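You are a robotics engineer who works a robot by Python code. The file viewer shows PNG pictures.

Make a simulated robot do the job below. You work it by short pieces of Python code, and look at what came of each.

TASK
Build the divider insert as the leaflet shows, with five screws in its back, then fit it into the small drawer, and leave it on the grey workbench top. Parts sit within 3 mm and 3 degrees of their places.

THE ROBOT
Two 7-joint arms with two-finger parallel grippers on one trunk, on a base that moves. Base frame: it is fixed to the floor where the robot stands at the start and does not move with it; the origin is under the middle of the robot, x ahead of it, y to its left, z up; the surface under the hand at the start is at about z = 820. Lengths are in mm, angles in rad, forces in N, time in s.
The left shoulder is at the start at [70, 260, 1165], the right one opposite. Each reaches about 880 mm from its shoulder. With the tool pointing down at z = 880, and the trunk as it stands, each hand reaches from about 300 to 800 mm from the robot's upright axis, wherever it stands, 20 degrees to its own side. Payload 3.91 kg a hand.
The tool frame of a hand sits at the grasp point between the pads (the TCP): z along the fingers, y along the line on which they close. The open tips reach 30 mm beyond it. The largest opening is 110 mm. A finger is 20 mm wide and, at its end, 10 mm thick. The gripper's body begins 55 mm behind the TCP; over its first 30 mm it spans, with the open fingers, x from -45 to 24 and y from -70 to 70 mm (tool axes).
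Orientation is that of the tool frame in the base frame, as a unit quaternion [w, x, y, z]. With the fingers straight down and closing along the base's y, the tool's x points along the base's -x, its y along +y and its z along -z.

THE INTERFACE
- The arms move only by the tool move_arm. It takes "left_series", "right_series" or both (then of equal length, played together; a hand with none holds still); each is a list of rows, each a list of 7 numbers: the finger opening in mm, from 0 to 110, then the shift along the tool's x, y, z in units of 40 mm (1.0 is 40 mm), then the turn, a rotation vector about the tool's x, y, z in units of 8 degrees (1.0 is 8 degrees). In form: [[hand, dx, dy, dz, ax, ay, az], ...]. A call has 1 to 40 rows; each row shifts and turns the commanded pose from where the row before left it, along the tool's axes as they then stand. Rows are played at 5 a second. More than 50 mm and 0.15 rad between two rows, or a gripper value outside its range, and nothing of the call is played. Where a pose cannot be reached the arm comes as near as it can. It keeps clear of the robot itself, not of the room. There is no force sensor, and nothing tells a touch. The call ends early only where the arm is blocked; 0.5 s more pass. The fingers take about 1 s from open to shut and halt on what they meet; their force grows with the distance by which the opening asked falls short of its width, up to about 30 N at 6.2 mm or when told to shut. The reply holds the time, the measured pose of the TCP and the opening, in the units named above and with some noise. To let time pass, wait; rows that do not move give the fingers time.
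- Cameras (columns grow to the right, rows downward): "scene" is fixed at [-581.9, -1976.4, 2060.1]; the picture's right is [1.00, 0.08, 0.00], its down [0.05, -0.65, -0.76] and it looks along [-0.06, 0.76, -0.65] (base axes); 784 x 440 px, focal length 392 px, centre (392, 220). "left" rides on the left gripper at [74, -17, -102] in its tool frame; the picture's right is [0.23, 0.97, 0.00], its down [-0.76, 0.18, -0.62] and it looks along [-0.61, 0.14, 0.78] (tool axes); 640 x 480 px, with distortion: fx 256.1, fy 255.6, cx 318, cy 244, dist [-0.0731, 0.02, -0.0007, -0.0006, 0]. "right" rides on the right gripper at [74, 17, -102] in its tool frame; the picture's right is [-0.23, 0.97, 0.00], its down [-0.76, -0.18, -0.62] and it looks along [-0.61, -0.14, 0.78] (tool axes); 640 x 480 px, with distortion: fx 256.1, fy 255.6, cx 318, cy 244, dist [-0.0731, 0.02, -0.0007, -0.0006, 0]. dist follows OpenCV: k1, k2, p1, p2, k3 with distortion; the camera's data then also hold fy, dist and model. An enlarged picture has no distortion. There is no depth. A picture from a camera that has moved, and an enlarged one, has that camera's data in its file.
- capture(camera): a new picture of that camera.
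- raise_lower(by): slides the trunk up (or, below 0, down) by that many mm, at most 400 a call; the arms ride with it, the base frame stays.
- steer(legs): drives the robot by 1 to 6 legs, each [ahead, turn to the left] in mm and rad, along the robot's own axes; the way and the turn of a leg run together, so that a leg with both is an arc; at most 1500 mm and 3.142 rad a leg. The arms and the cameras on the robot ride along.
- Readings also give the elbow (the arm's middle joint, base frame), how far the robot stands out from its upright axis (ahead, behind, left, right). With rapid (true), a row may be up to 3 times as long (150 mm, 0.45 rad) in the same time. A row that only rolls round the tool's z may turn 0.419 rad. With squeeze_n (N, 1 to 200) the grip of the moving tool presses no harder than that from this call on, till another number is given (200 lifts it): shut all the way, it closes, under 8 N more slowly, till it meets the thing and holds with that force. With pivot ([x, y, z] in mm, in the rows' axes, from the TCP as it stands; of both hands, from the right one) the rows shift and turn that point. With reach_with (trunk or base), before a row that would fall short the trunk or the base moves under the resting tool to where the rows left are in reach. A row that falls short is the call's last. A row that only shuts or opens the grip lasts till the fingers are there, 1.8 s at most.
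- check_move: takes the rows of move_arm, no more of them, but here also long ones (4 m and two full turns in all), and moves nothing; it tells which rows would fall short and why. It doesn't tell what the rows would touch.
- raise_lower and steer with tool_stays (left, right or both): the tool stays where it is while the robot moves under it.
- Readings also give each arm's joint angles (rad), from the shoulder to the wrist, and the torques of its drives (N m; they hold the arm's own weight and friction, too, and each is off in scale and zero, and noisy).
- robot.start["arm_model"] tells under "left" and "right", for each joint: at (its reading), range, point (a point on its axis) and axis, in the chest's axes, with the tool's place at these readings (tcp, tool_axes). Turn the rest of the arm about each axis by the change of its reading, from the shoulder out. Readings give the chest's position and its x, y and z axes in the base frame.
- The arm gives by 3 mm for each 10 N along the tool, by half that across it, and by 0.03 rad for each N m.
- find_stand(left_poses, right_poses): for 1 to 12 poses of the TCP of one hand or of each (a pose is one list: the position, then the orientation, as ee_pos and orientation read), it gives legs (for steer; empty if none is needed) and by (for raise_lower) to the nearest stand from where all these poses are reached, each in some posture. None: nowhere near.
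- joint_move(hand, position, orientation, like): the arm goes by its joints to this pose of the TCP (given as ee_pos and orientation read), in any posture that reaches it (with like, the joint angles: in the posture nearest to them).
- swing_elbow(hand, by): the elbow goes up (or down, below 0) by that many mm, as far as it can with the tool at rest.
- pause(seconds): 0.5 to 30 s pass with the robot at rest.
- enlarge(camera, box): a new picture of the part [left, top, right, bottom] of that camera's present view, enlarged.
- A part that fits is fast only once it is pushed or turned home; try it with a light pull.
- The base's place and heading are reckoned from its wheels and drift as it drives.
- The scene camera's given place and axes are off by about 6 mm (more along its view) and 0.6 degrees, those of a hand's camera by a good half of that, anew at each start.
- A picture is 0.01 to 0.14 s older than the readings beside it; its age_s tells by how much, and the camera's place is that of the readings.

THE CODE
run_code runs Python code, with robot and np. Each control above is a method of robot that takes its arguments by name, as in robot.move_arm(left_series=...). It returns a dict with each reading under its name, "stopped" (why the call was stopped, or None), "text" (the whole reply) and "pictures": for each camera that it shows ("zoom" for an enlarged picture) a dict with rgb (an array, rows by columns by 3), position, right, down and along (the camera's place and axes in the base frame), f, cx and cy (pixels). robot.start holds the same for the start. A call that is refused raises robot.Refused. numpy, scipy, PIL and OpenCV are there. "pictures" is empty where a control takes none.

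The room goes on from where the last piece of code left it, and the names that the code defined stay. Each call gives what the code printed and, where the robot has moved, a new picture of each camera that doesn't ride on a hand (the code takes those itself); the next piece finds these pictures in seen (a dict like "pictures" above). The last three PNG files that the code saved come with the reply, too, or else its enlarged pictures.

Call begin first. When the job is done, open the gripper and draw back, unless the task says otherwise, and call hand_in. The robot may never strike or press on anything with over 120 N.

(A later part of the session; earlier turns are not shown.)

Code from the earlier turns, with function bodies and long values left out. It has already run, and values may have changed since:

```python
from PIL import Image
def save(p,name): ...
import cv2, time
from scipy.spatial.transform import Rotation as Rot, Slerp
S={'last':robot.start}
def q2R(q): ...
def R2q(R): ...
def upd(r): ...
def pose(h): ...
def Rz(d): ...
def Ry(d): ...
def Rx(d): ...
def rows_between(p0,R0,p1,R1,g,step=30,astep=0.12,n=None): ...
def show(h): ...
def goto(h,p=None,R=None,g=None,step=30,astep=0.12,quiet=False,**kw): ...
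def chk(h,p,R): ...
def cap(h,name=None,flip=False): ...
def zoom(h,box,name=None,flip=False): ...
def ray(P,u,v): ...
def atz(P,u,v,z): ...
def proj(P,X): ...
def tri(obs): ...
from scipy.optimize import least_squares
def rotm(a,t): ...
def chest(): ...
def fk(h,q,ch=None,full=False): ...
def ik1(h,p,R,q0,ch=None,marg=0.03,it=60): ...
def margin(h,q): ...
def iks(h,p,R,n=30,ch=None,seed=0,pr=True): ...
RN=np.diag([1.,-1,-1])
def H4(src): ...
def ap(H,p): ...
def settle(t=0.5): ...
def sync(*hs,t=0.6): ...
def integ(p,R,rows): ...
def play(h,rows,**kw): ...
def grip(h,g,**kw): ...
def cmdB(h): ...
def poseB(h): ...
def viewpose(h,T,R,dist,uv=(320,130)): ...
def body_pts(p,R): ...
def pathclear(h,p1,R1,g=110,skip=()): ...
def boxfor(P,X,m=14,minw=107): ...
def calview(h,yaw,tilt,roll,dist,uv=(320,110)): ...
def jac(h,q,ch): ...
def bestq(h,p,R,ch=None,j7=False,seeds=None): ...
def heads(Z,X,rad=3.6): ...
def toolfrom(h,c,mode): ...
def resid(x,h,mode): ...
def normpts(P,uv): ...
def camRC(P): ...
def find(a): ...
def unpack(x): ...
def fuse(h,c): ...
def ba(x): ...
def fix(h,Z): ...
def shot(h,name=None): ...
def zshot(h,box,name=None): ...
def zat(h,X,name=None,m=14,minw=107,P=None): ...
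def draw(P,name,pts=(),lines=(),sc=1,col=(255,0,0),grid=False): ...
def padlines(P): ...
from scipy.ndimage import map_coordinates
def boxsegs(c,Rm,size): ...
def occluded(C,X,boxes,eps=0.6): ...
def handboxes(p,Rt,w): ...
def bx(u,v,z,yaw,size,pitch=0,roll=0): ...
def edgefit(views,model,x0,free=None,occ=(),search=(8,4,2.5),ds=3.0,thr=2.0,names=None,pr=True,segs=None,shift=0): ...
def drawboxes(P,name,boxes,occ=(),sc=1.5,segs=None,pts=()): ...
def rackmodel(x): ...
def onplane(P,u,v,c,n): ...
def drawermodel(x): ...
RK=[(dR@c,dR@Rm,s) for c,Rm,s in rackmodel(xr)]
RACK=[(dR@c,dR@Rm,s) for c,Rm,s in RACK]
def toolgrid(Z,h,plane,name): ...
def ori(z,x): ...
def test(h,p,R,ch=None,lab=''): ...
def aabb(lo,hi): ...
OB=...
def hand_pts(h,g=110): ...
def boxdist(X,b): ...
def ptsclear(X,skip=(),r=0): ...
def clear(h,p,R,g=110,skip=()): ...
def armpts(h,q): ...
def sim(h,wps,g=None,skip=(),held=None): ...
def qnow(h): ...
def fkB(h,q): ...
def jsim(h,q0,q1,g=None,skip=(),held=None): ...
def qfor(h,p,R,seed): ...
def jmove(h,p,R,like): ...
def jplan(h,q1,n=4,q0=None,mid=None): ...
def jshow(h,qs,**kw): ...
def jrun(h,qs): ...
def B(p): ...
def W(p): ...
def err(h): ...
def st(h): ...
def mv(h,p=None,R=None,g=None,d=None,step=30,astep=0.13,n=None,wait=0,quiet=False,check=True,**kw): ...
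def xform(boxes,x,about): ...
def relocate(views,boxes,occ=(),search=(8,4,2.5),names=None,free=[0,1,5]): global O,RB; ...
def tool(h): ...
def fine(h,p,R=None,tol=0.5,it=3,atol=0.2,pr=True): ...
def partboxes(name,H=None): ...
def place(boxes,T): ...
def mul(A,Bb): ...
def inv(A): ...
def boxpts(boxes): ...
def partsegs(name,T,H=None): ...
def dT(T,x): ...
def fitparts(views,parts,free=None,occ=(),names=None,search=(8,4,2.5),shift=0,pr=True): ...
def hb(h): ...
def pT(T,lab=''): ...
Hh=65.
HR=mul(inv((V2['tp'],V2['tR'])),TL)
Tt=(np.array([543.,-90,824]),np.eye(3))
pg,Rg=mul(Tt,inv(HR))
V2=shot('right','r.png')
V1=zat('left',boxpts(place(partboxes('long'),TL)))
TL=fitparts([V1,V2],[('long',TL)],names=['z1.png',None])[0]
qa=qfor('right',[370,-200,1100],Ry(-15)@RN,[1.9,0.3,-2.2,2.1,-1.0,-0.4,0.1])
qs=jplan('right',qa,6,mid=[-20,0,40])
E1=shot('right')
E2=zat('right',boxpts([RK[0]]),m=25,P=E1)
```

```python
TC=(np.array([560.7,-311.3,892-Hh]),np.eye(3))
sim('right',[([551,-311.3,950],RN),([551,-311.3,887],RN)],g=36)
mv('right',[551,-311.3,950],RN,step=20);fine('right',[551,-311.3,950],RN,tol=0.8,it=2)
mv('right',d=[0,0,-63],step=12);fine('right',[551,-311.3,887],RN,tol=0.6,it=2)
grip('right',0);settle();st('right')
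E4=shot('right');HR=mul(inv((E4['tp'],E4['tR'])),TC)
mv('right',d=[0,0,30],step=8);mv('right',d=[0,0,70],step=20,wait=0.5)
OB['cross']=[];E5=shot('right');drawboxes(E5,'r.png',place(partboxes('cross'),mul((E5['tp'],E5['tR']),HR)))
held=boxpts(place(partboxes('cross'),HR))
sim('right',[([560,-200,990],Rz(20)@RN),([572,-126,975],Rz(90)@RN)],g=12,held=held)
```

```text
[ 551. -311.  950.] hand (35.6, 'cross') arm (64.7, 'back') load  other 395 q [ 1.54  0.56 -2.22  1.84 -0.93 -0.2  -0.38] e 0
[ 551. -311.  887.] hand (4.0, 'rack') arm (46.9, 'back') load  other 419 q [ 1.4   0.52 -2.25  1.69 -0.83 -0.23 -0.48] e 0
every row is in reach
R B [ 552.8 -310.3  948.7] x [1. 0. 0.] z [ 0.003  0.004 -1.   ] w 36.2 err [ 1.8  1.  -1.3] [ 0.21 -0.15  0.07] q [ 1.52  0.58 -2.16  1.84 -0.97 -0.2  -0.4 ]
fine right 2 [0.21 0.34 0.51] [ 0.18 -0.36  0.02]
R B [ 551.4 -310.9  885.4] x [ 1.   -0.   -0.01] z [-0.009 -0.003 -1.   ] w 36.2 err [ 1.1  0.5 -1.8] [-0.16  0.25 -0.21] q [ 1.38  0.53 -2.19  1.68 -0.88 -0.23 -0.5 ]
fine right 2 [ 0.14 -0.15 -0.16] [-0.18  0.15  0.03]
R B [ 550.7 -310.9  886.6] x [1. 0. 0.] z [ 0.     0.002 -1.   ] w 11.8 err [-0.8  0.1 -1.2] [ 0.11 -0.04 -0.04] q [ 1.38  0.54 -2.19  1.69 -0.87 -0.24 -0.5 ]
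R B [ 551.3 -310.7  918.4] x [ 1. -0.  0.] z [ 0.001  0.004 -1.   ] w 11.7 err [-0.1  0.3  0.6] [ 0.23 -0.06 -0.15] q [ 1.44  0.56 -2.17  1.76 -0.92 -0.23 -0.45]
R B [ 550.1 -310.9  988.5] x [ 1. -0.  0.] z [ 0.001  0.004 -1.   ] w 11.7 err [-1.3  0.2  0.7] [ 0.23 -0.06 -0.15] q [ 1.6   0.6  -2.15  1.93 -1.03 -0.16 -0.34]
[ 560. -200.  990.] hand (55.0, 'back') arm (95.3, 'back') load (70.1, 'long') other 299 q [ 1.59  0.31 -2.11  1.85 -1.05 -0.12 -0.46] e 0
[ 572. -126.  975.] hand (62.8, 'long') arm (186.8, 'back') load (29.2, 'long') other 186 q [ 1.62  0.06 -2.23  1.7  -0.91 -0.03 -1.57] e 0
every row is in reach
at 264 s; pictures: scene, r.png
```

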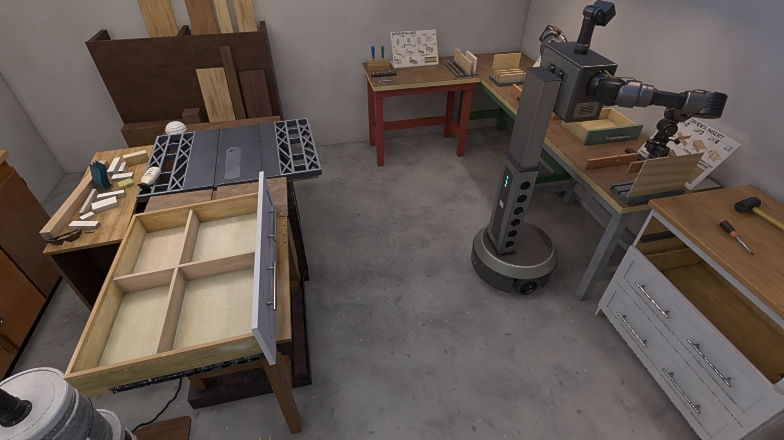

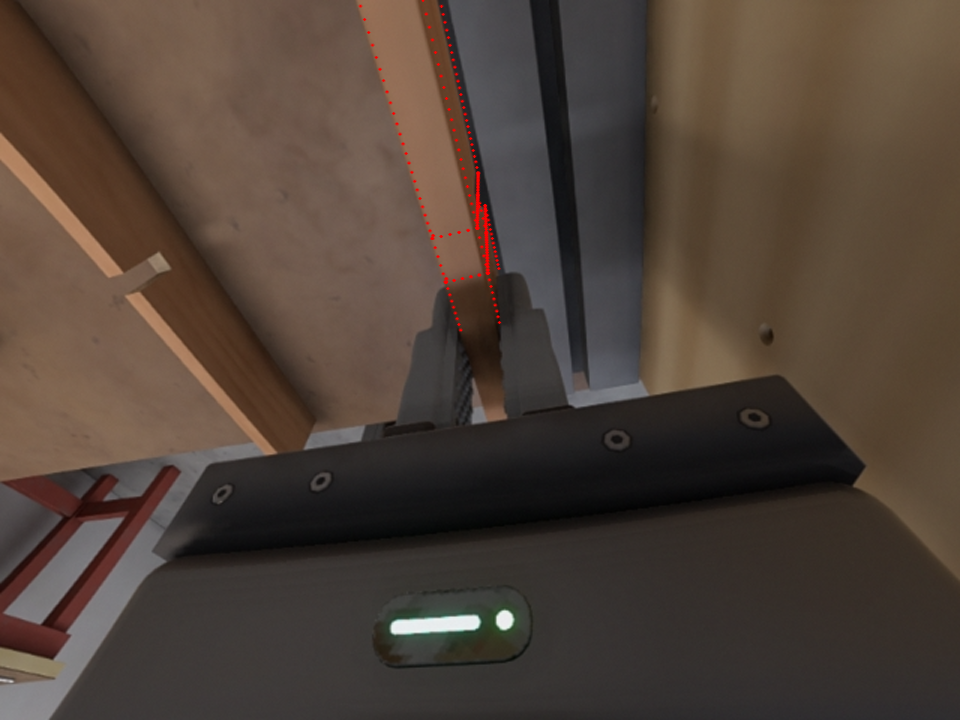

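```python
mv('right',[560,-200,990],Rz(20)@RN,step=20)
mv('right',[572,-126,965],Rz(90.5)@RN,step=20)
OB['load']=place(partboxes('cross'),mul(cmdB('right'),HR))
Rq=Rz(-55)@Ry(-62)@RN;pq=viewpose('left',[572,-91,890],Rq,290,(320,110));print(pq)
sim('left',[(pq,Rq)])
```

```text
R B [ 560.  -198.9  990.2] x [ 0.94  0.34 -0.  ] z [-0.004  0.002 -1.   ] w 11.7 err [0.  1.1 0.2] [ 0.11  0.23 -0.09] q [ 1.58  0.31 -2.11  1.84 -1.05 -0.13 -0.46]
R B [ 570.5 -127.8  966.9] x [-0.01  1.   -0.  ] z [ 0.001 -0.002 -1.   ] w 11.7 err [-1.5 -1.8  1.9] [-0.09 -0.07  0.09] q [ 1.55  0.08 -2.19  1.66 -0.96 -0.07 -1.63]
[471.58   47.816 957.145]
[472.  48. 957.] hand (55.9, 'load') arm (149.3, 'drawer') load  other 115 q [ 0.73  0.77 -2.02  2.11  0.61 -0.48 -2.51] e 0
every row is in reach
at 269 s; pictures: scene
```

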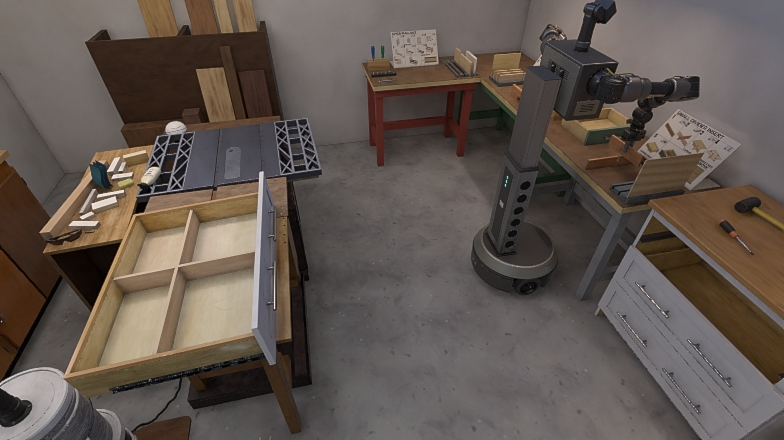

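```python
mv('left',pq,Rq)
mv('right',d=[0,0,-14],step=5,wait=1)
def look2(names=('z1.png','z2.png')):
    global TL,TC
    V2=shot('right');TC=mul((V2['tp'],V2['tR']),HR)
    c=TL[0]+TL[1]@[30,0,65];X=c+np.array([[sx*60,sy*60,sz] for sx in (1,-1) for sy in (1,-1) for sz in (-45,45)])
    V0=shot('left');V1=zat('left',X,P=V0,m=0);V0['occ']=V1['occ']=hb('right')
    V3=zshot('right',[130,0,510,285]);V3['occ']=V2['occ']=hb('left')
    return [V0,V1,V2,V3]
Vs=look2()
TL=(np.r_[TL[0][:2],820],Rz(0.5))
TL,TC=fitparts(Vs,[('long',TL),('cross',TC)],free=[0,1,5,6,7,8,9,10,11],names=[None,'z1.png',None,'z2.png'],shift=1)
pT(TL);pT(TC)
def rel():
    T=mul(inv(TL),TC);print('slot mouth in long frame',(T[0]+T[1]@[25,0,0]).round(2),'rot',Rot.from_matrix(T[1]@Rz(-90)).as_euler('ZYX',degrees=True).round(2));return T
rel()
```

```text
L B [469.4  48.3 958. ] x [ 0.27 -0.39  0.88] z [ 0.508 -0.72  -0.473] w 109.7 err [-2.2  0.5  0.9] [ 0.28 -0.05  0.09] q [ 0.73  0.78 -2.    2.14  0.6  -0.5  -2.52]
R B [ 572.  -126.3  950. ] x [-0.01  1.    0.  ] z [ 0.  0. -1.] w 11.7 err [-0.  -0.3 -1. ] [0. 0. 0.] q [ 1.54  0.08 -2.19  1.64 -0.95 -0.07 -1.64]
fit [ 1.89  1.6   0.    0.    0.    0.   -0.9  -1.81  1.53 -0.11 -0.2  -0.16] n 1624 med px 0.14 [[0.9, -0.0, -1.2], [0.7, -0.1, -1.4], [-0.1, 1.9, -2.3], [-0.1, 1.5, -4.0]]
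 [543.95 -89.27 820.  ] rot zyx [0.5 0.  0. ]
 [ 570.64 -117.94  891.63] rot zyx [90.31  0.31 -0.38]
slot mouth in long frame [26.52 -3.91 71.49] rot [-0.19 -0.38 -0.31]
at 273 s; pictures: scene, z1.png, z2.png
```

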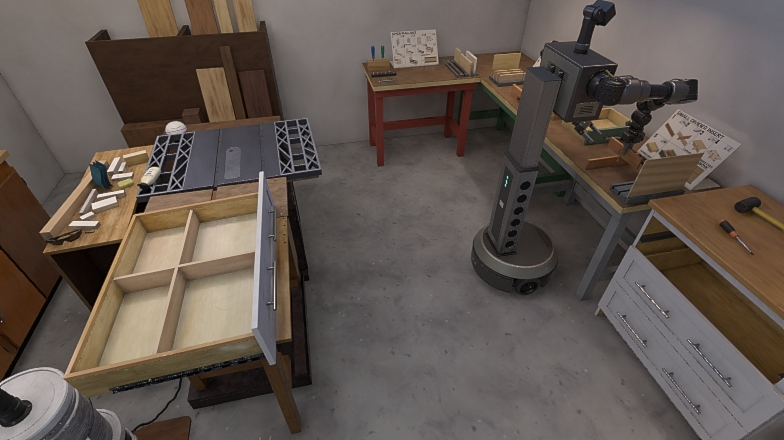

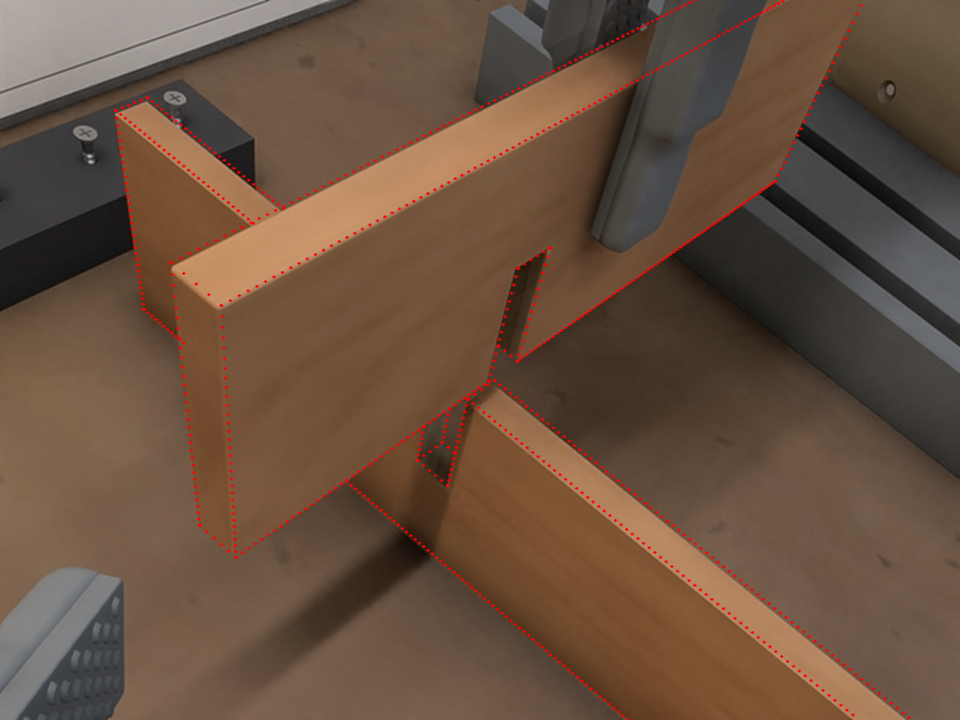

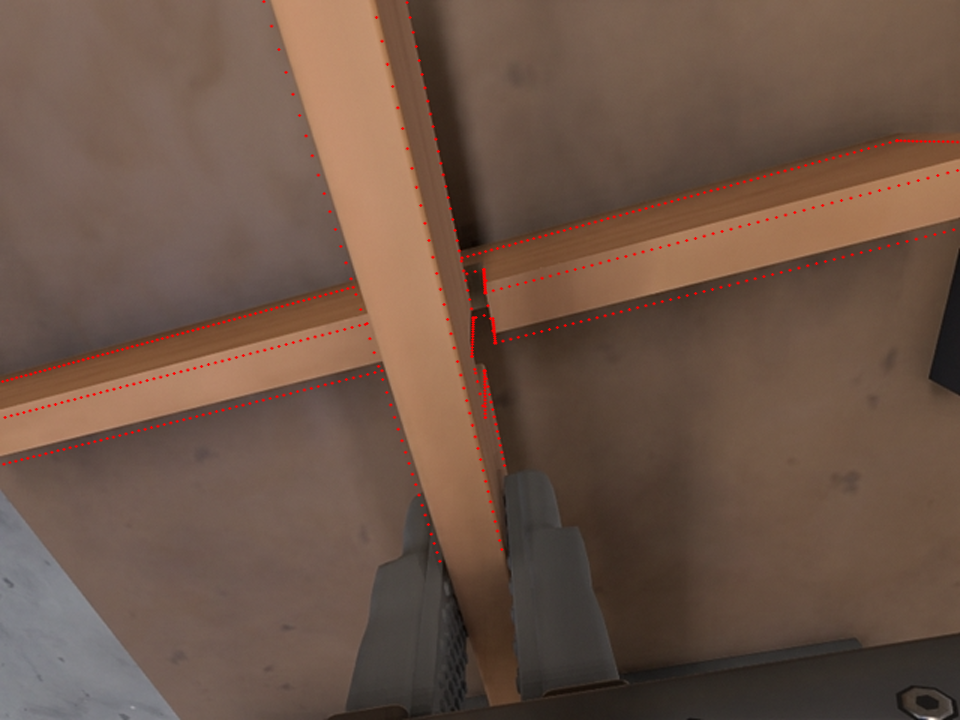

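```python
def edgefit(views,model,x0,free=None,occ=(),search=(8,4,2.5),ds=3.0,thr=2.0,names=None,pr=True,segs=None,shift=0,pw=0.01):
    x=np.array(x0,float);free=list(range(len(x))) if free is None else free
    SG=segs or (lambda x:[s for b in model(x) for s in boxsegs(*b)])
    ims=[cv2.GaussianBlur(P['rgb'].astype(np.float32),(0,0),0.8) for P in views]
    keys=[tuple(np.round(P['position']/3)) + (P['h'],) for P in views];gi=[]
    for i,P in enumerate(views): gi.append(next(j for j in range(i+1) if np.linalg.norm(views[j]['position']-P['position'])<1))
    ug=sorted(set(gi));gi=np.array([ug.index(g) for g in gi]);sh=np.zeros((len(ug),3))
    for sr in search:
        D=[];sg=SG(x)
        for vi,P in enumerate(views):
            C=P['position'];ob_=list(model(x))+list(occ)+handboxes(P['tp'],P['tR'],P['w'])+list(P.get('occ',[]))
            for si,(a,b,n1,n2) in enumerate(sg):
                Ln=np.linalg.norm(b-a);dist=np.linalg.norm((a+b)/2-C);n=max(3,int(Ln/min(ds,max(0.7,6*dist/P['f']))));t=(np.arange(n)+1)/(n+1);X=a+t[:,None]*(b-a)
                dv=(C-X)/np.linalg.norm(C-X,axis=1,keepdims=True);d1,d2=dv@n1,dv@n2
                ok=(np.maximum(d1,d2)>0.05)&~occluded(C,X,ob_,0.3)&((X-C)@P['along']>20)
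                if not ok.any(): continue
                X=X[ok]+sh[gi[vi]];t=t[ok];uv=proj(P,X);tg=proj(P,X+(b-a)/Ln*0.1)-uv;tg/=np.linalg.norm(tg,axis=1,keepdims=True);nr=np.c_[-tg[:,1],tg[:,0]]
                H_,W_=P['rgb'].shape[:2];ok=(uv[:,0]>sr+2)&(uv[:,0]<W_-sr-3)&(uv[:,1]>sr+2)&(uv[:,1]<H_-sr-3)
                if not ok.any(): continue
                uv,nr,tg,t,X=uv[ok],nr[ok],tg[ok],t[ok],X[ok];k=np.arange(-sr-0.5,sr+0.51,0.25);prof=0
                for o in (-1.5,0,1.5):
                    Q=uv[:,None]+nr[:,None]*k[None,:,None]+o*tg[:,None]
                    prof=prof+np.stack([map_coordinates(ims[vi][...,c_],[Q[...,1],Q[...,0]],order=1) for c_ in range(3)],-1)/3
                g=np.linalg.norm(prof[:,4:]-prof[:,:-4],axis=2);kk=k[2:-2]
                gw=g*np.exp(-0.5*(kk/(sr*0.9))**2);j=gw.argmax(1)
                for i in range(len(uv)):
                    jj=j[i]
                    while 0<jj<len(kk)-1 and max(g[i,jj-1],g[i,jj+1])>g[i,jj]: jj+=1 if g[i,jj+1]>g[i,jj-1] else -1
                    if 0<jj<len(kk)-1 and g[i,jj]>thr:
                        lo,hi_=max(0,jj-3),min(len(kk),jj+4);w=np.maximum(0,g[i,lo:hi_]-0.7*g[i,jj]);off=(w*kk[lo:hi_]).sum()/w.sum()
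                        D.append([vi,si,t[i],*(uv[i]+nr[i]*off),*nr[i],min(1,g[i,jj]/10)])
        D=np.array(D);vi_=D[:,0].astype(int);si_=D[:,1].astype(int);nf=len(free)
        _,iv,cnt=np.unique(vi_*1000+si_,return_inverse=True,return_counts=True);wc=1/np.sqrt(1+cnt[iv]/6)
        def rr(y):
            xx=x.copy();xx[free]=y[:nf];sg=SG(xx);A_=np.array([s[0] for s in sg]);B_=np.array([s[1] for s in sg]);X=A_[si_]+D[:,2:3]*(B_[si_]-A_[si_]);e=np.zeros(len(D))
            s_=y[nf:].reshape(-1,3) if shift else sh
            for vi,P in enumerate(views):
                m_=vi_==vi
                if m_.any(): e[m_]=((proj(P,X[m_]+s_[gi[vi]])-D[m_,3:5])*D[m_,5:7]).sum(1)
            return e
        cs=max(0.6,sr/4)
        def res(y):
            e=rr(y);e=np.sign(e)*cs*np.sqrt(np.log1p((e/cs)**2))
            return np.r_[e*D[:,7]*wc,(y[:nf]-np.array(x0,float)[free])*(pw if np.isscalar(pw) else np.array(pw)[free]),y[nf:]*shift]
        s=least_squares(res,np.r_[x[free],sh.ravel()] if shift else x[free],diff_step=None,x_scale=1.0);x[free]=s.x[:nf]
        if shift: sh=s.x[nf:].reshape(-1,3)
    if pr: print('fit',x.round(2),'n',len(D),'med px',np.median(abs(rr(s.x))).round(2),sh.round(1).tolist() if shift else '')
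    if names:
        for vi,(P,nm) in enumerate(zip(views,names)):
            if nm: drawboxes(dict(P,position=P['position']-sh[gi[vi]],tp=P['tp']-sh[gi[vi]]),nm,model(x),list(occ)+list(P.get('occ',[])),segs=SG(x))
    return x
TL,TC=fitparts(Vs,[('long',TL),('cross',TC)],free=[0,1,5,6,7,8,9,10,11],shift=1.5);T=rel()
HR=mul(inv((Vs[2]['tp'],Vs[2]['tR'])),TC)
m_=T[0]+T[1]@[25,0,0]
mv('right',d=TL[1]@[30-m_[0],-m_[1],-3],R=Rz(0.15)@Ry(0.3)@Rx(0.2)@cmdB('right')[1],wait=1)
Vs=look2()
TL,TC=fitparts(Vs,[('long',TL),('cross',TC)],free=[0,1,5,6,7,8,9,10,11],names=[None,'z1.png',None,'z2.png'],shift=1.5);T=rel();pT(TL)
```

```text
fit [-0.05  1.32  0.    0.    0.   -0.01  0.25  1.42 -0.1   0.02 -0.    0.08] n 1927 med px 0.25 [[0.0, -0.7, -0.7], [-0.0, 0.7, -1.1]]
slot mouth in long frame [26.78 -3.8  71.41] rot [-0.09 -0.39 -0.29]
R B [ 574.  -122.   947.9] x [-0.01  1.    0.  ] z [-0.01  0.   -1.  ] w 11.7 err [-1.2  0.2 -0.1] [-0.2   0.27 -0.15] q [ 1.53  0.06 -2.19  1.61 -0.95 -0.05 -1.65]
fit [-1.39 -0.16  0.    0.    0.    0.    0.74 -1.22 -2.02 -0.19  0.17 -0.21] n 1842 med px 0.25 [[1.2, -0.2, 0.3], [-1.2, 0.2, -0.5]]
slot mouth in long frame [31.05 -1.9  66.56] rot [-0.34  0.28 -0.44]
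 [542.51 -88.11 820.  ] rot zyx [0.49 0.   0.  ]
at 275 s; pictures: scene, z1.png, z2.png
```

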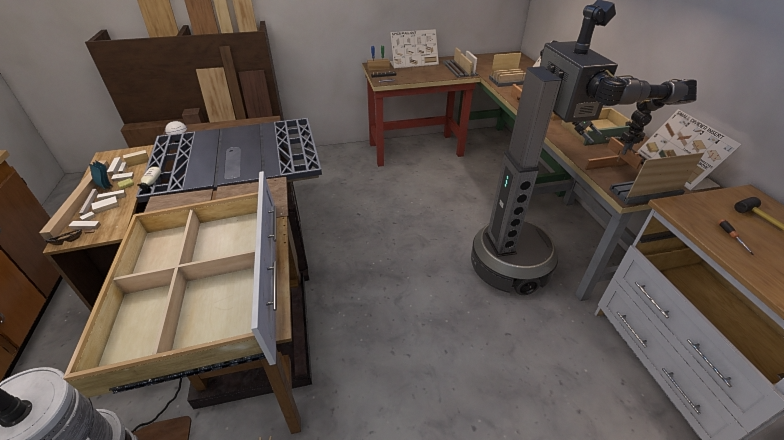

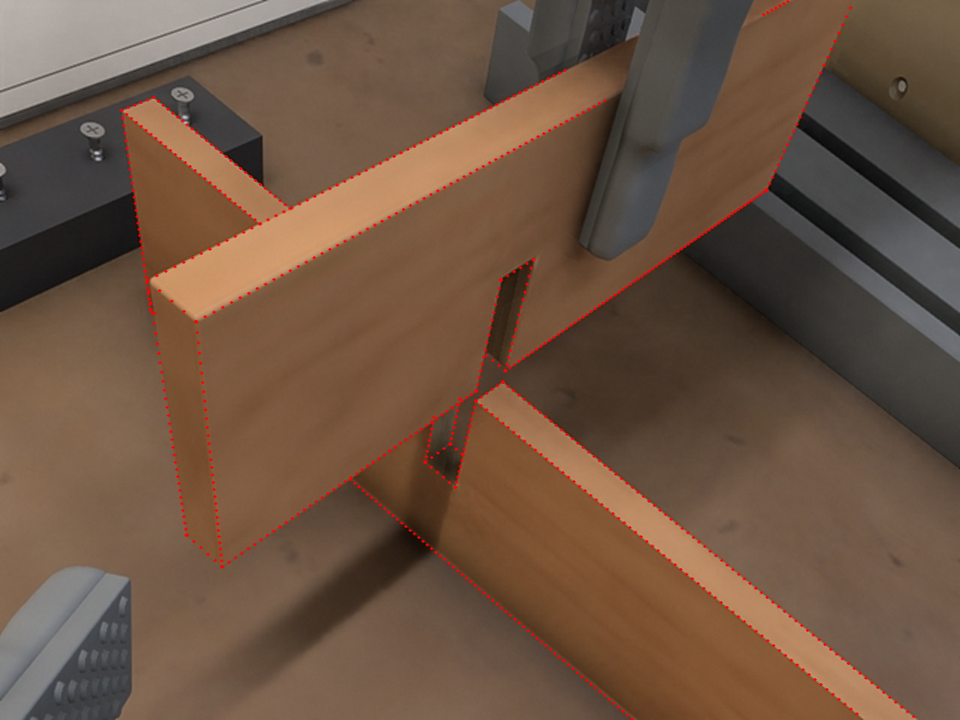

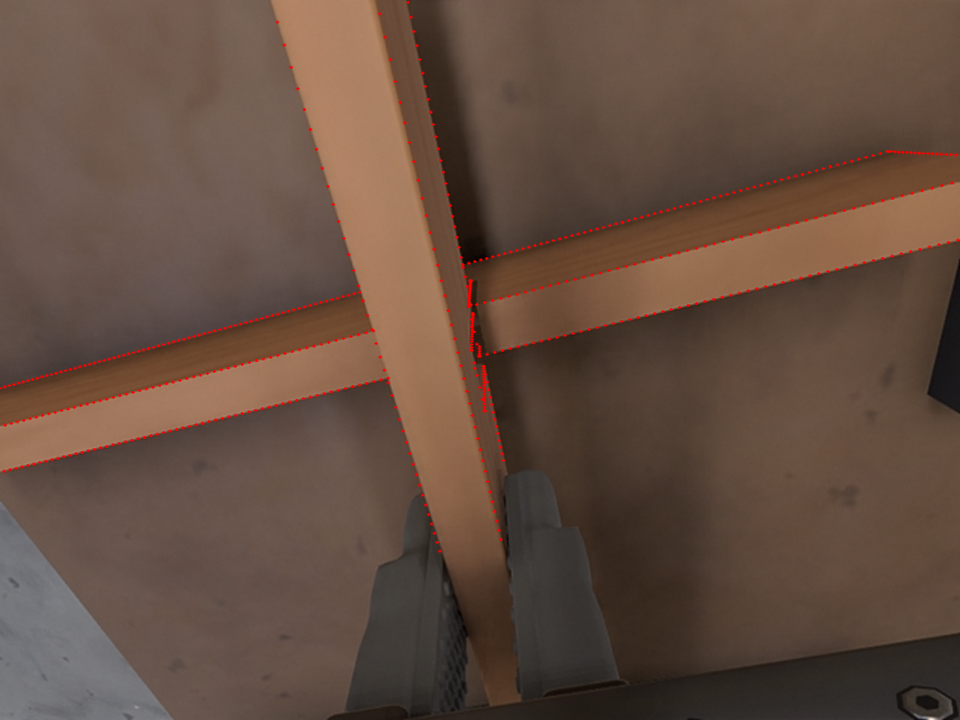

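```python
def big(P,name,gam=0.7,sc=1.5):
    im=cv2.resize(P['rgb'],None,fx=sc,fy=sc,interpolation=cv2.INTER_CUBIC).astype(float);im=255*(im/np.percentile(im,99.5)).clip(0,1)**gam;Image.fromarray(im.astype(np.uint8)).save(name)
c=TL[0]+TL[1]@[30,0,65]
Z1=zat('left',[c],minw=80);Z2=zat('right',[c],minw=80);big(Z1,'z1.png');big(Z2,'z2.png')
print(Z1['position'],Z2['position'],Z1['f'],Z2['f'])
```

```text
[ 454.135  101.143 1069.958] [ 587.952  -49.088 1050.202] 1935.3 1951.4
at 275 s; pictures: z1.png, z2.png
```

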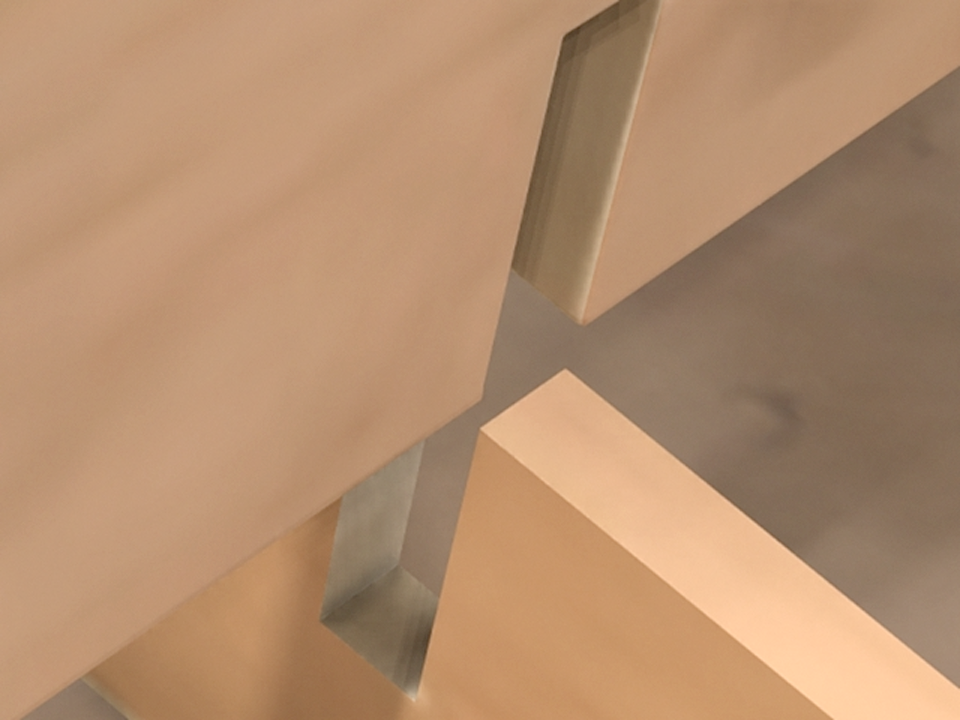

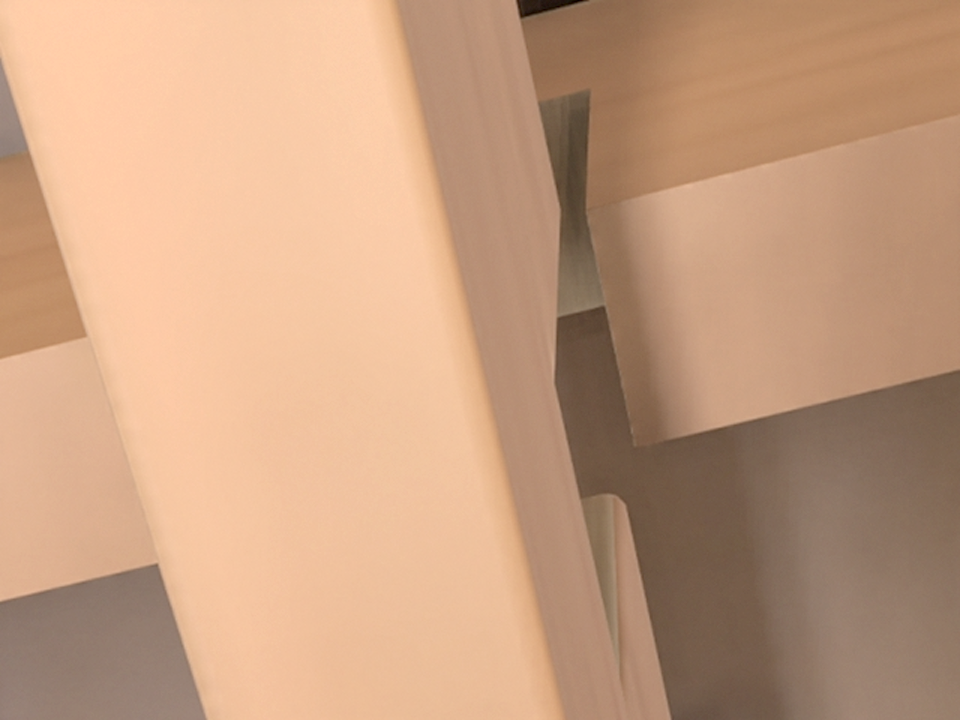

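```python
def px(u,v,sc=1.5): return ((u+.5)/sc-.5,(v+.5)/sc-.5)
def lf(X): return (X-TL[0])@TL[1]
a=[lf(atz(Z1,*px(*p),885)) for p in [(481,429),(566,369)]];b=[lf(atz(Z2,*px(*p),885)) for p in [(588,212),(636,444)]]
print('long L',a,'\nlong R',b)
n=TL[1][:,1];c0_=TL[0]+TL[1]@a[0]
print('long slot bottom',[lf(onplane(Z1,*px(*p),c0_,n)) for p in [(416,699),(320,619)]])
for g in (1,2,3,4,5):
    ca=[lf(atz(Z1,*px(*p),885+g)) for p in [(482,398),(585,324)]];cb=[lf(atz(Z2,*px(*p),885+g)) for p in [(560,212),(620,495)]]
    print(g,'L',(ca[0]-a[0])[:2],(ca[1]-a[1])[:2],'R',(cb[0]-b[0])[:2],(cb[1]-b[1])[:2])
```

```text
long L [array([24.581,  5.508, 65.   ]), array([24.604, -6.373, 65.   ])] 
long R [array([37.352,  5.924, 65.   ]), array([37.33 , -5.642, 65.   ])]
long slot bottom [array([24.705,  5.508, 32.521]), array([37.461,  5.508, 32.485])]
1 L [ 1.75  -1.861] [ 1.914 -4.63 ] R [-1.337  0.519] [-1.346 -2.085]
2 L [ 1.136 -0.848] [ 1.298 -3.537] R [-1.277  0.715] [-1.287 -1.802]
3 L [0.521 0.165] [ 0.682 -2.444] R [-1.218  0.911] [-1.227 -1.52 ]
4 L [-0.094  1.178] [ 0.067 -1.352] R [-1.158  1.107] [-1.167 -1.238]
5 L [-0.709  2.191] [-0.549 -0.259] R [-1.099  1.303] [-1.108 -0.955]
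at 275 s; pictures: none, as the robot has not moved
```

```python
mv('right',d=[0.55,0,0],R=Rx(0.2)@cmdB('right')[1],quiet=True)
mv('right',d=[0,0,-8],step=1.5,wait=0.6)
mv('right',d=[0,0,-22],step=3,wait=1)
c=TL[0]+TL[1]@[30,0,55]
Z1=zat('left',[c],minw=80);Z2=zat('right',[c+[0,0,10]],minw=80);big(Z1,'z1.png');big(Z2,'z2.png')
```

```text
R B [ 574.8 -121.4  940.3] x [-0.01  1.    0.01] z [-0.007  0.01  -1.   ] w 11.7 err [-0.9  0.8  0.3] [ 0.15  0.11 -0.15] q [ 1.52  0.07 -2.2   1.6  -0.93 -0.06 -1.67]
R B [ 573.9 -122.4  918.8] x [-0.01  1.    0.01] z [-0.007  0.01  -1.   ] w 11.7 err [-1.8 -0.2  0.8] [ 0.15  0.11 -0.15] q [ 1.44  0.07 -2.16  1.53 -0.96 -0.1  -1.73]
at 280 s; pictures: scene, z1.png, z2.png
```

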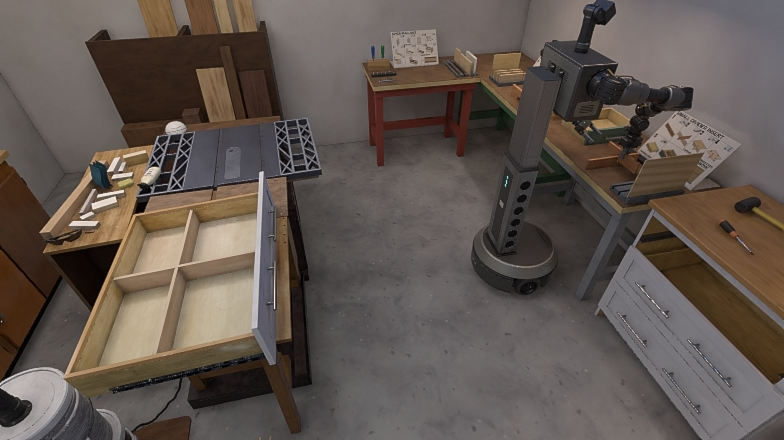

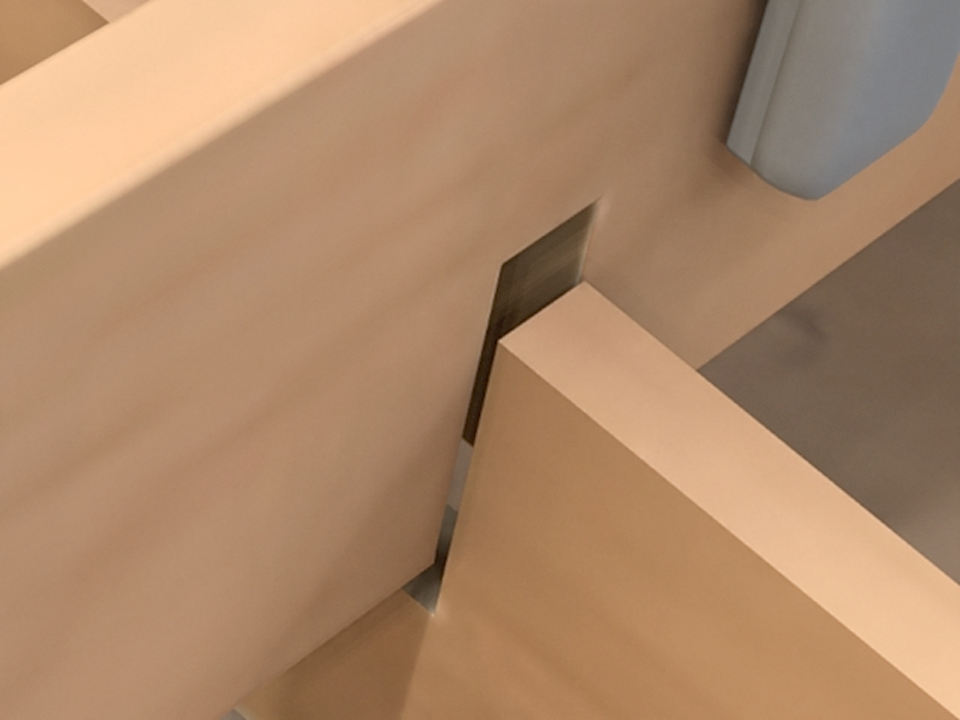

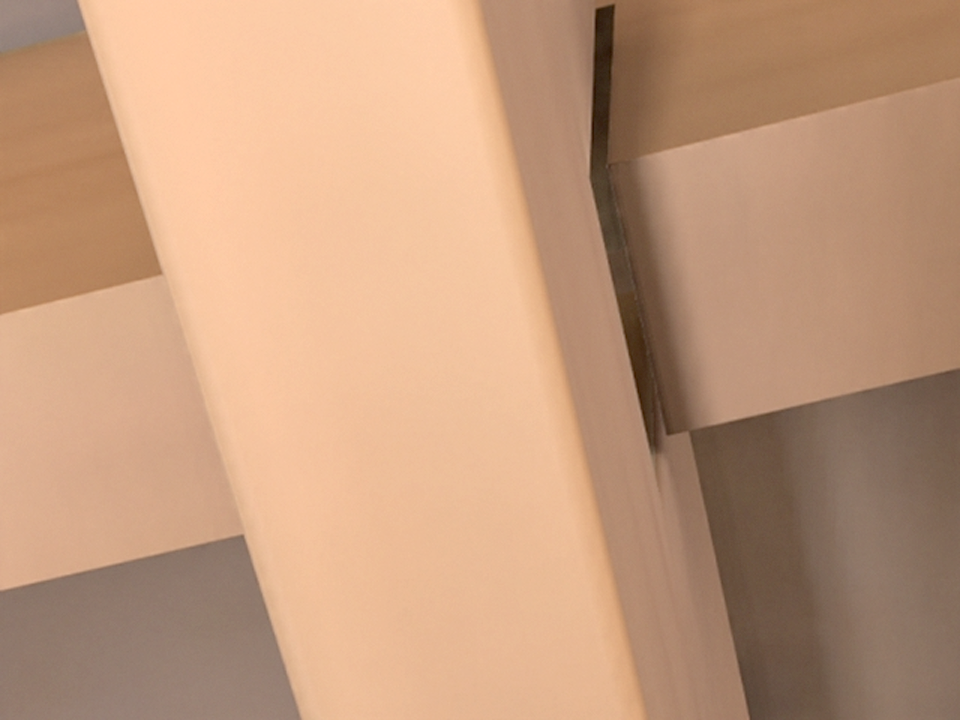

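```python
mv('right',d=[0.3,-0.5,0],quiet=True)
for dz in (-6,-4,-4):
    mv('right',d=[0,0,dz],step=1.5,wait=0.6);print(tool('right')[0]-cmdB('right')[0],S['last']['right_joint torques'])
Z1=zat('left',[c],minw=80);big(Z1,'z1.png')
```

```text
R B [ 576.7 -121.4  913.8] x [-0.01  1.    0.01] z [-0.007  0.01  -1.   ] w 11.7 err [0.7 1.2 1.8] [ 0.15  0.11 -0.15] q [ 1.43  0.07 -2.17  1.51 -0.95 -0.1  -1.74]
[0.362 0.595 0.658] [14.56, -1.49, 6.06, 1.02, 0.13, -0.05, 0.23]
R B [ 575.9 -122.6  910.1] x [-0.01  1.    0.01] z [-0.005  0.014 -1.   ] w 11.7 err [-0.1  0.1  2.1] [ 0.38 -0.   -0.15] q [ 1.42  0.07 -2.17  1.5  -0.94 -0.1  -1.75]
[-0.155  0.33   2.899] [13.21, -3.21, 5.48, 0.87, 0.22, -0.07, 0.16]
R B [ 575.8 -122.7  910. ] x [-0.01  1.    0.02] z [-0.002  0.016 -1.   ] w 11.7 err [-0.2 -0.1  6. ] [ 0.52 -0.19 -0.31] q [ 1.42  0.08 -2.17  1.51 -0.94 -0.11 -1.75]
[-0.369 -0.651  6.184] [10.95, -2.83, 4.16, 1.65, 0.53, 0.27, 0.17]
at 285 s; pictures: scene, z1.png
```

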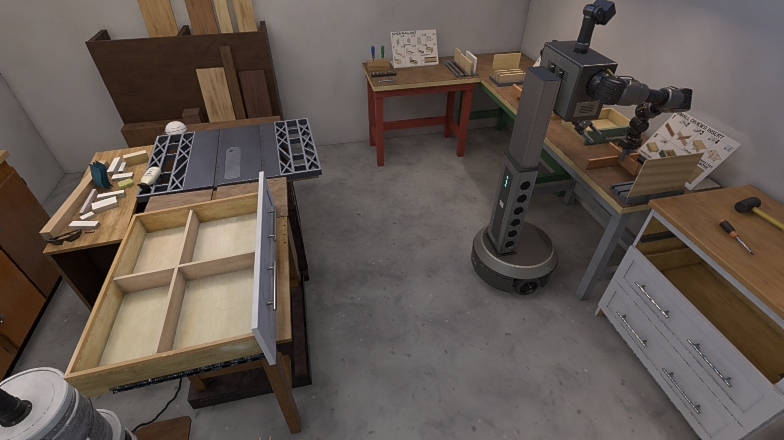

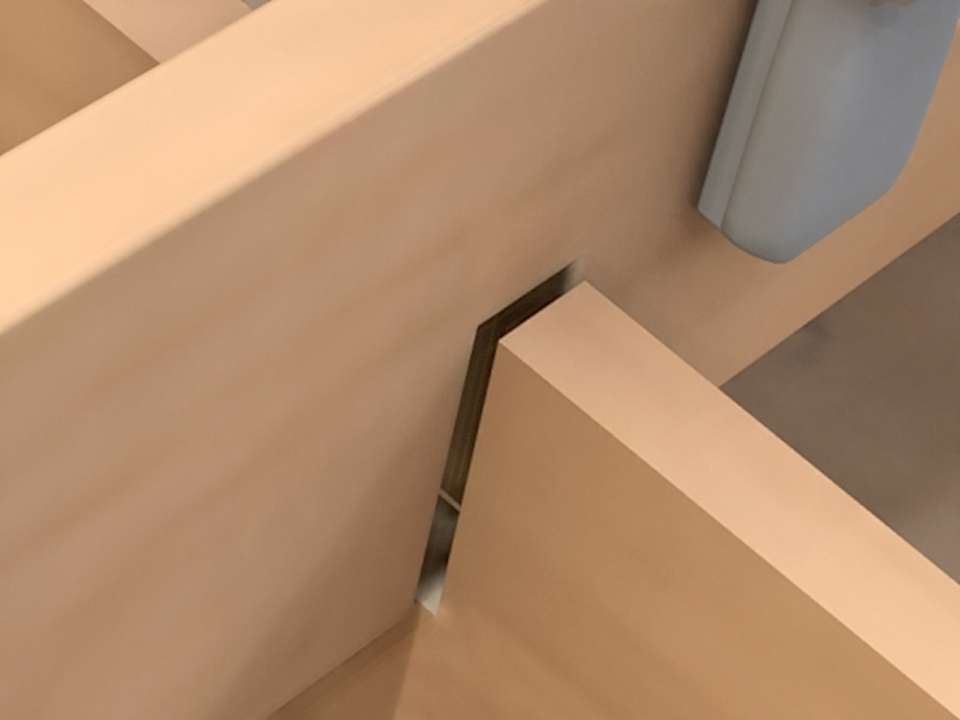

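```python
mv('right',d=[0,0,7],step=1.5,wait=0.8)
Z1=zat('left',[c],minw=80);Z2=zat('right',[c+[0,0,10]],minw=80);big(Z1,'z1.png');big(Z2,'z2.png')
```

```text
R B [ 575.7 -122.   912.4] x [-0.01  1.    0.01] z [-0.008  0.007 -1.   ] w 11.7 err [-0.3  0.7  1.4] [-0.01  0.13 -0.05] q [ 1.42  0.07 -2.17  1.51 -0.95 -0.1  -1.74]
at 287 s; pictures: scene, z1.png, z2.png
```

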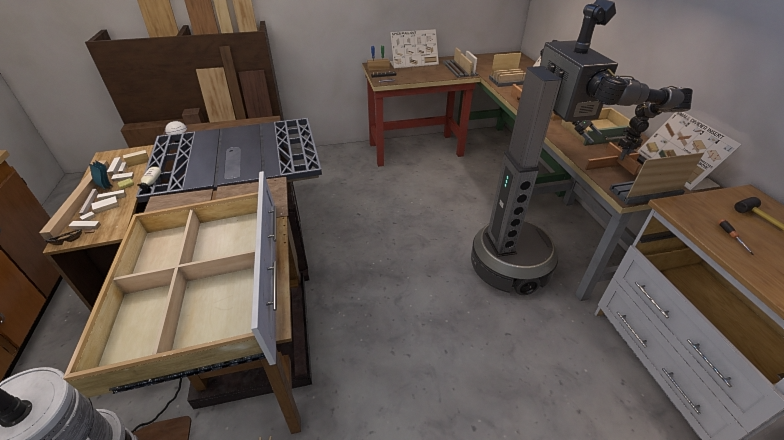

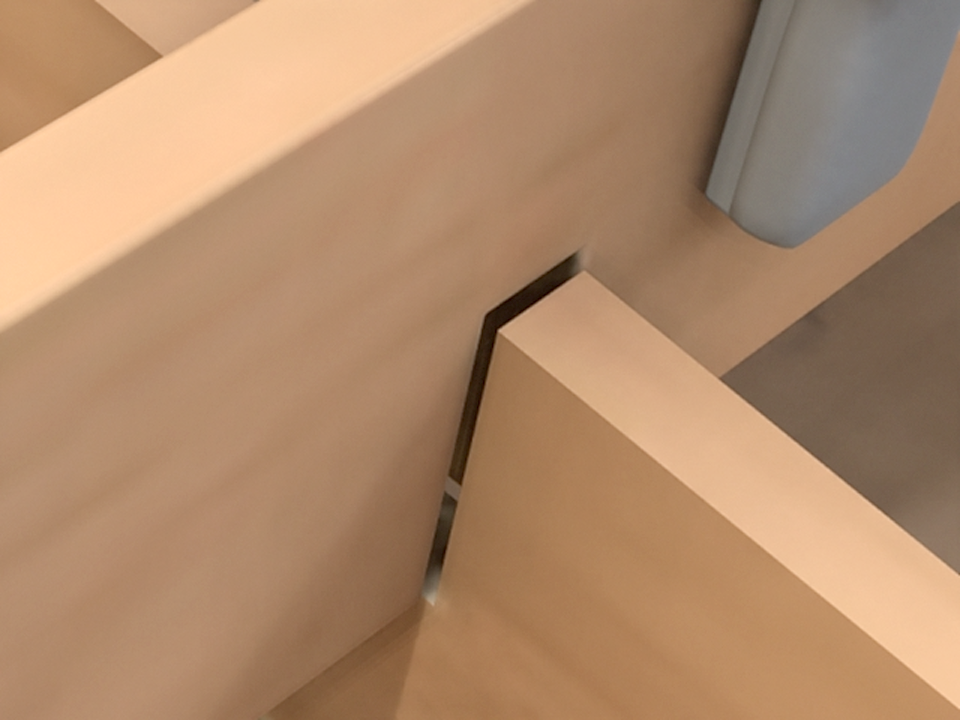

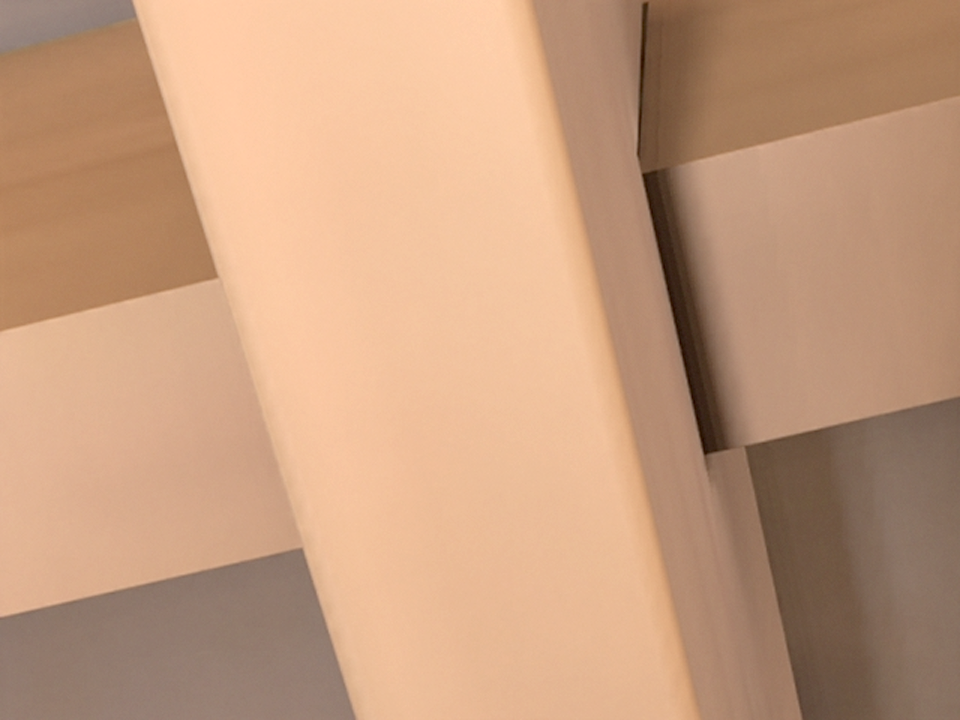

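```python
mv('right',d=[-0.3,-1.0,0.5],wait=0.8)
Z1=zat('left',[c],minw=80);Z2=zat('right',[c+[0,0,10]],minw=80);big(Z1,'z1.png');big(Z2,'z2.png')
```

```text
R B [ 574.8 -123.1  913.3] x [-0.01  1.    0.01] z [-0.008  0.007 -1.   ] w 11.7 err [-0.9  0.6  1.8] [-0.01  0.13 -0.05] q [ 1.42  0.07 -2.17  1.51 -0.95 -0.1  -1.74]
at 288 s; pictures: scene, z1.png, z2.png
```

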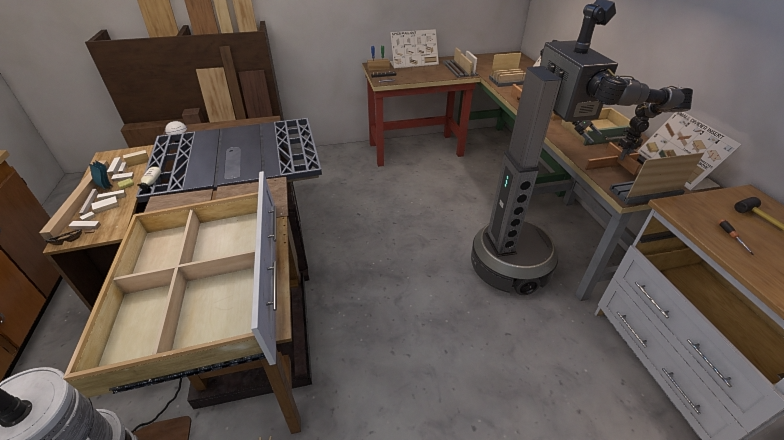

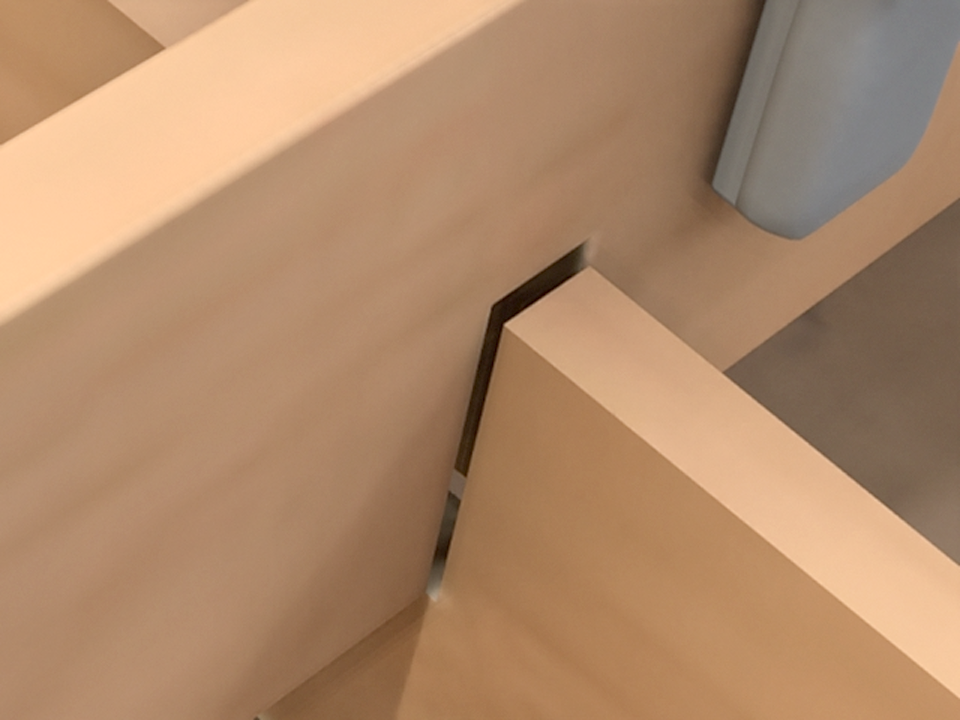

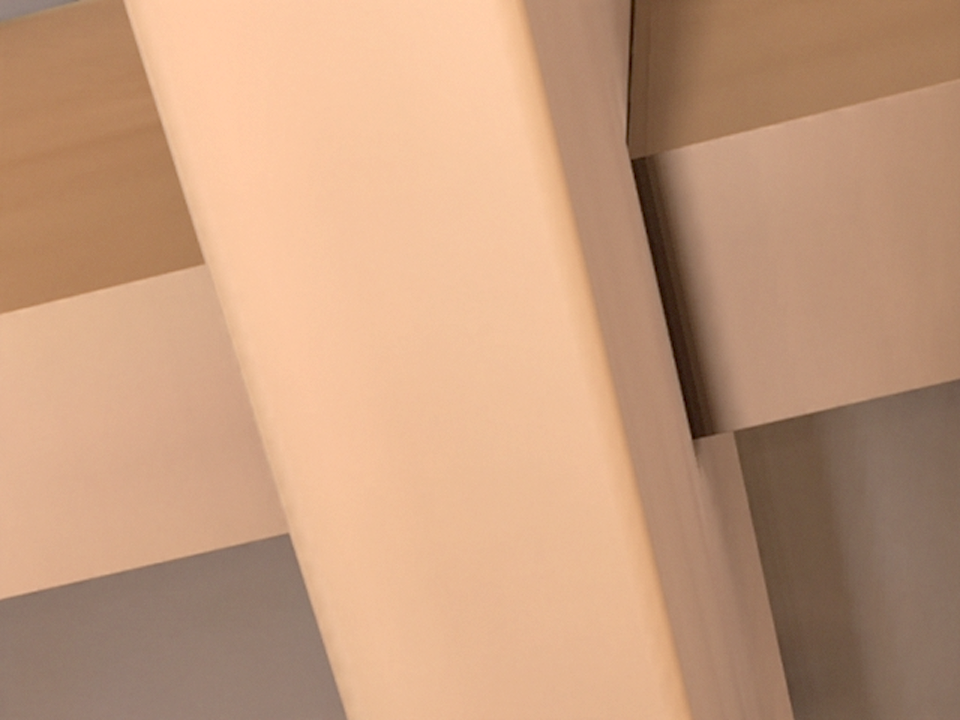

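```python
mv('right',d=[-0.8,0.6,0],wait=0.8)
Z1=zat('left',[c],minw=80);Z2=zat('right',[c+[0,0,10]],minw=80);big(Z1,'z1.png');big(Z2,'z2.png')
```

```text
R B [ 574.8 -123.2  912.5] x [-0.01  1.    0.01] z [-0.008  0.007 -1.   ] w 11.7 err [-0.1 -0.1  1. ] [-0.01  0.13 -0.05] q [ 1.42  0.07 -2.17  1.51 -0.95 -0.11 -1.74]
at 289 s; pictures: scene, z1.png, z2.png
```

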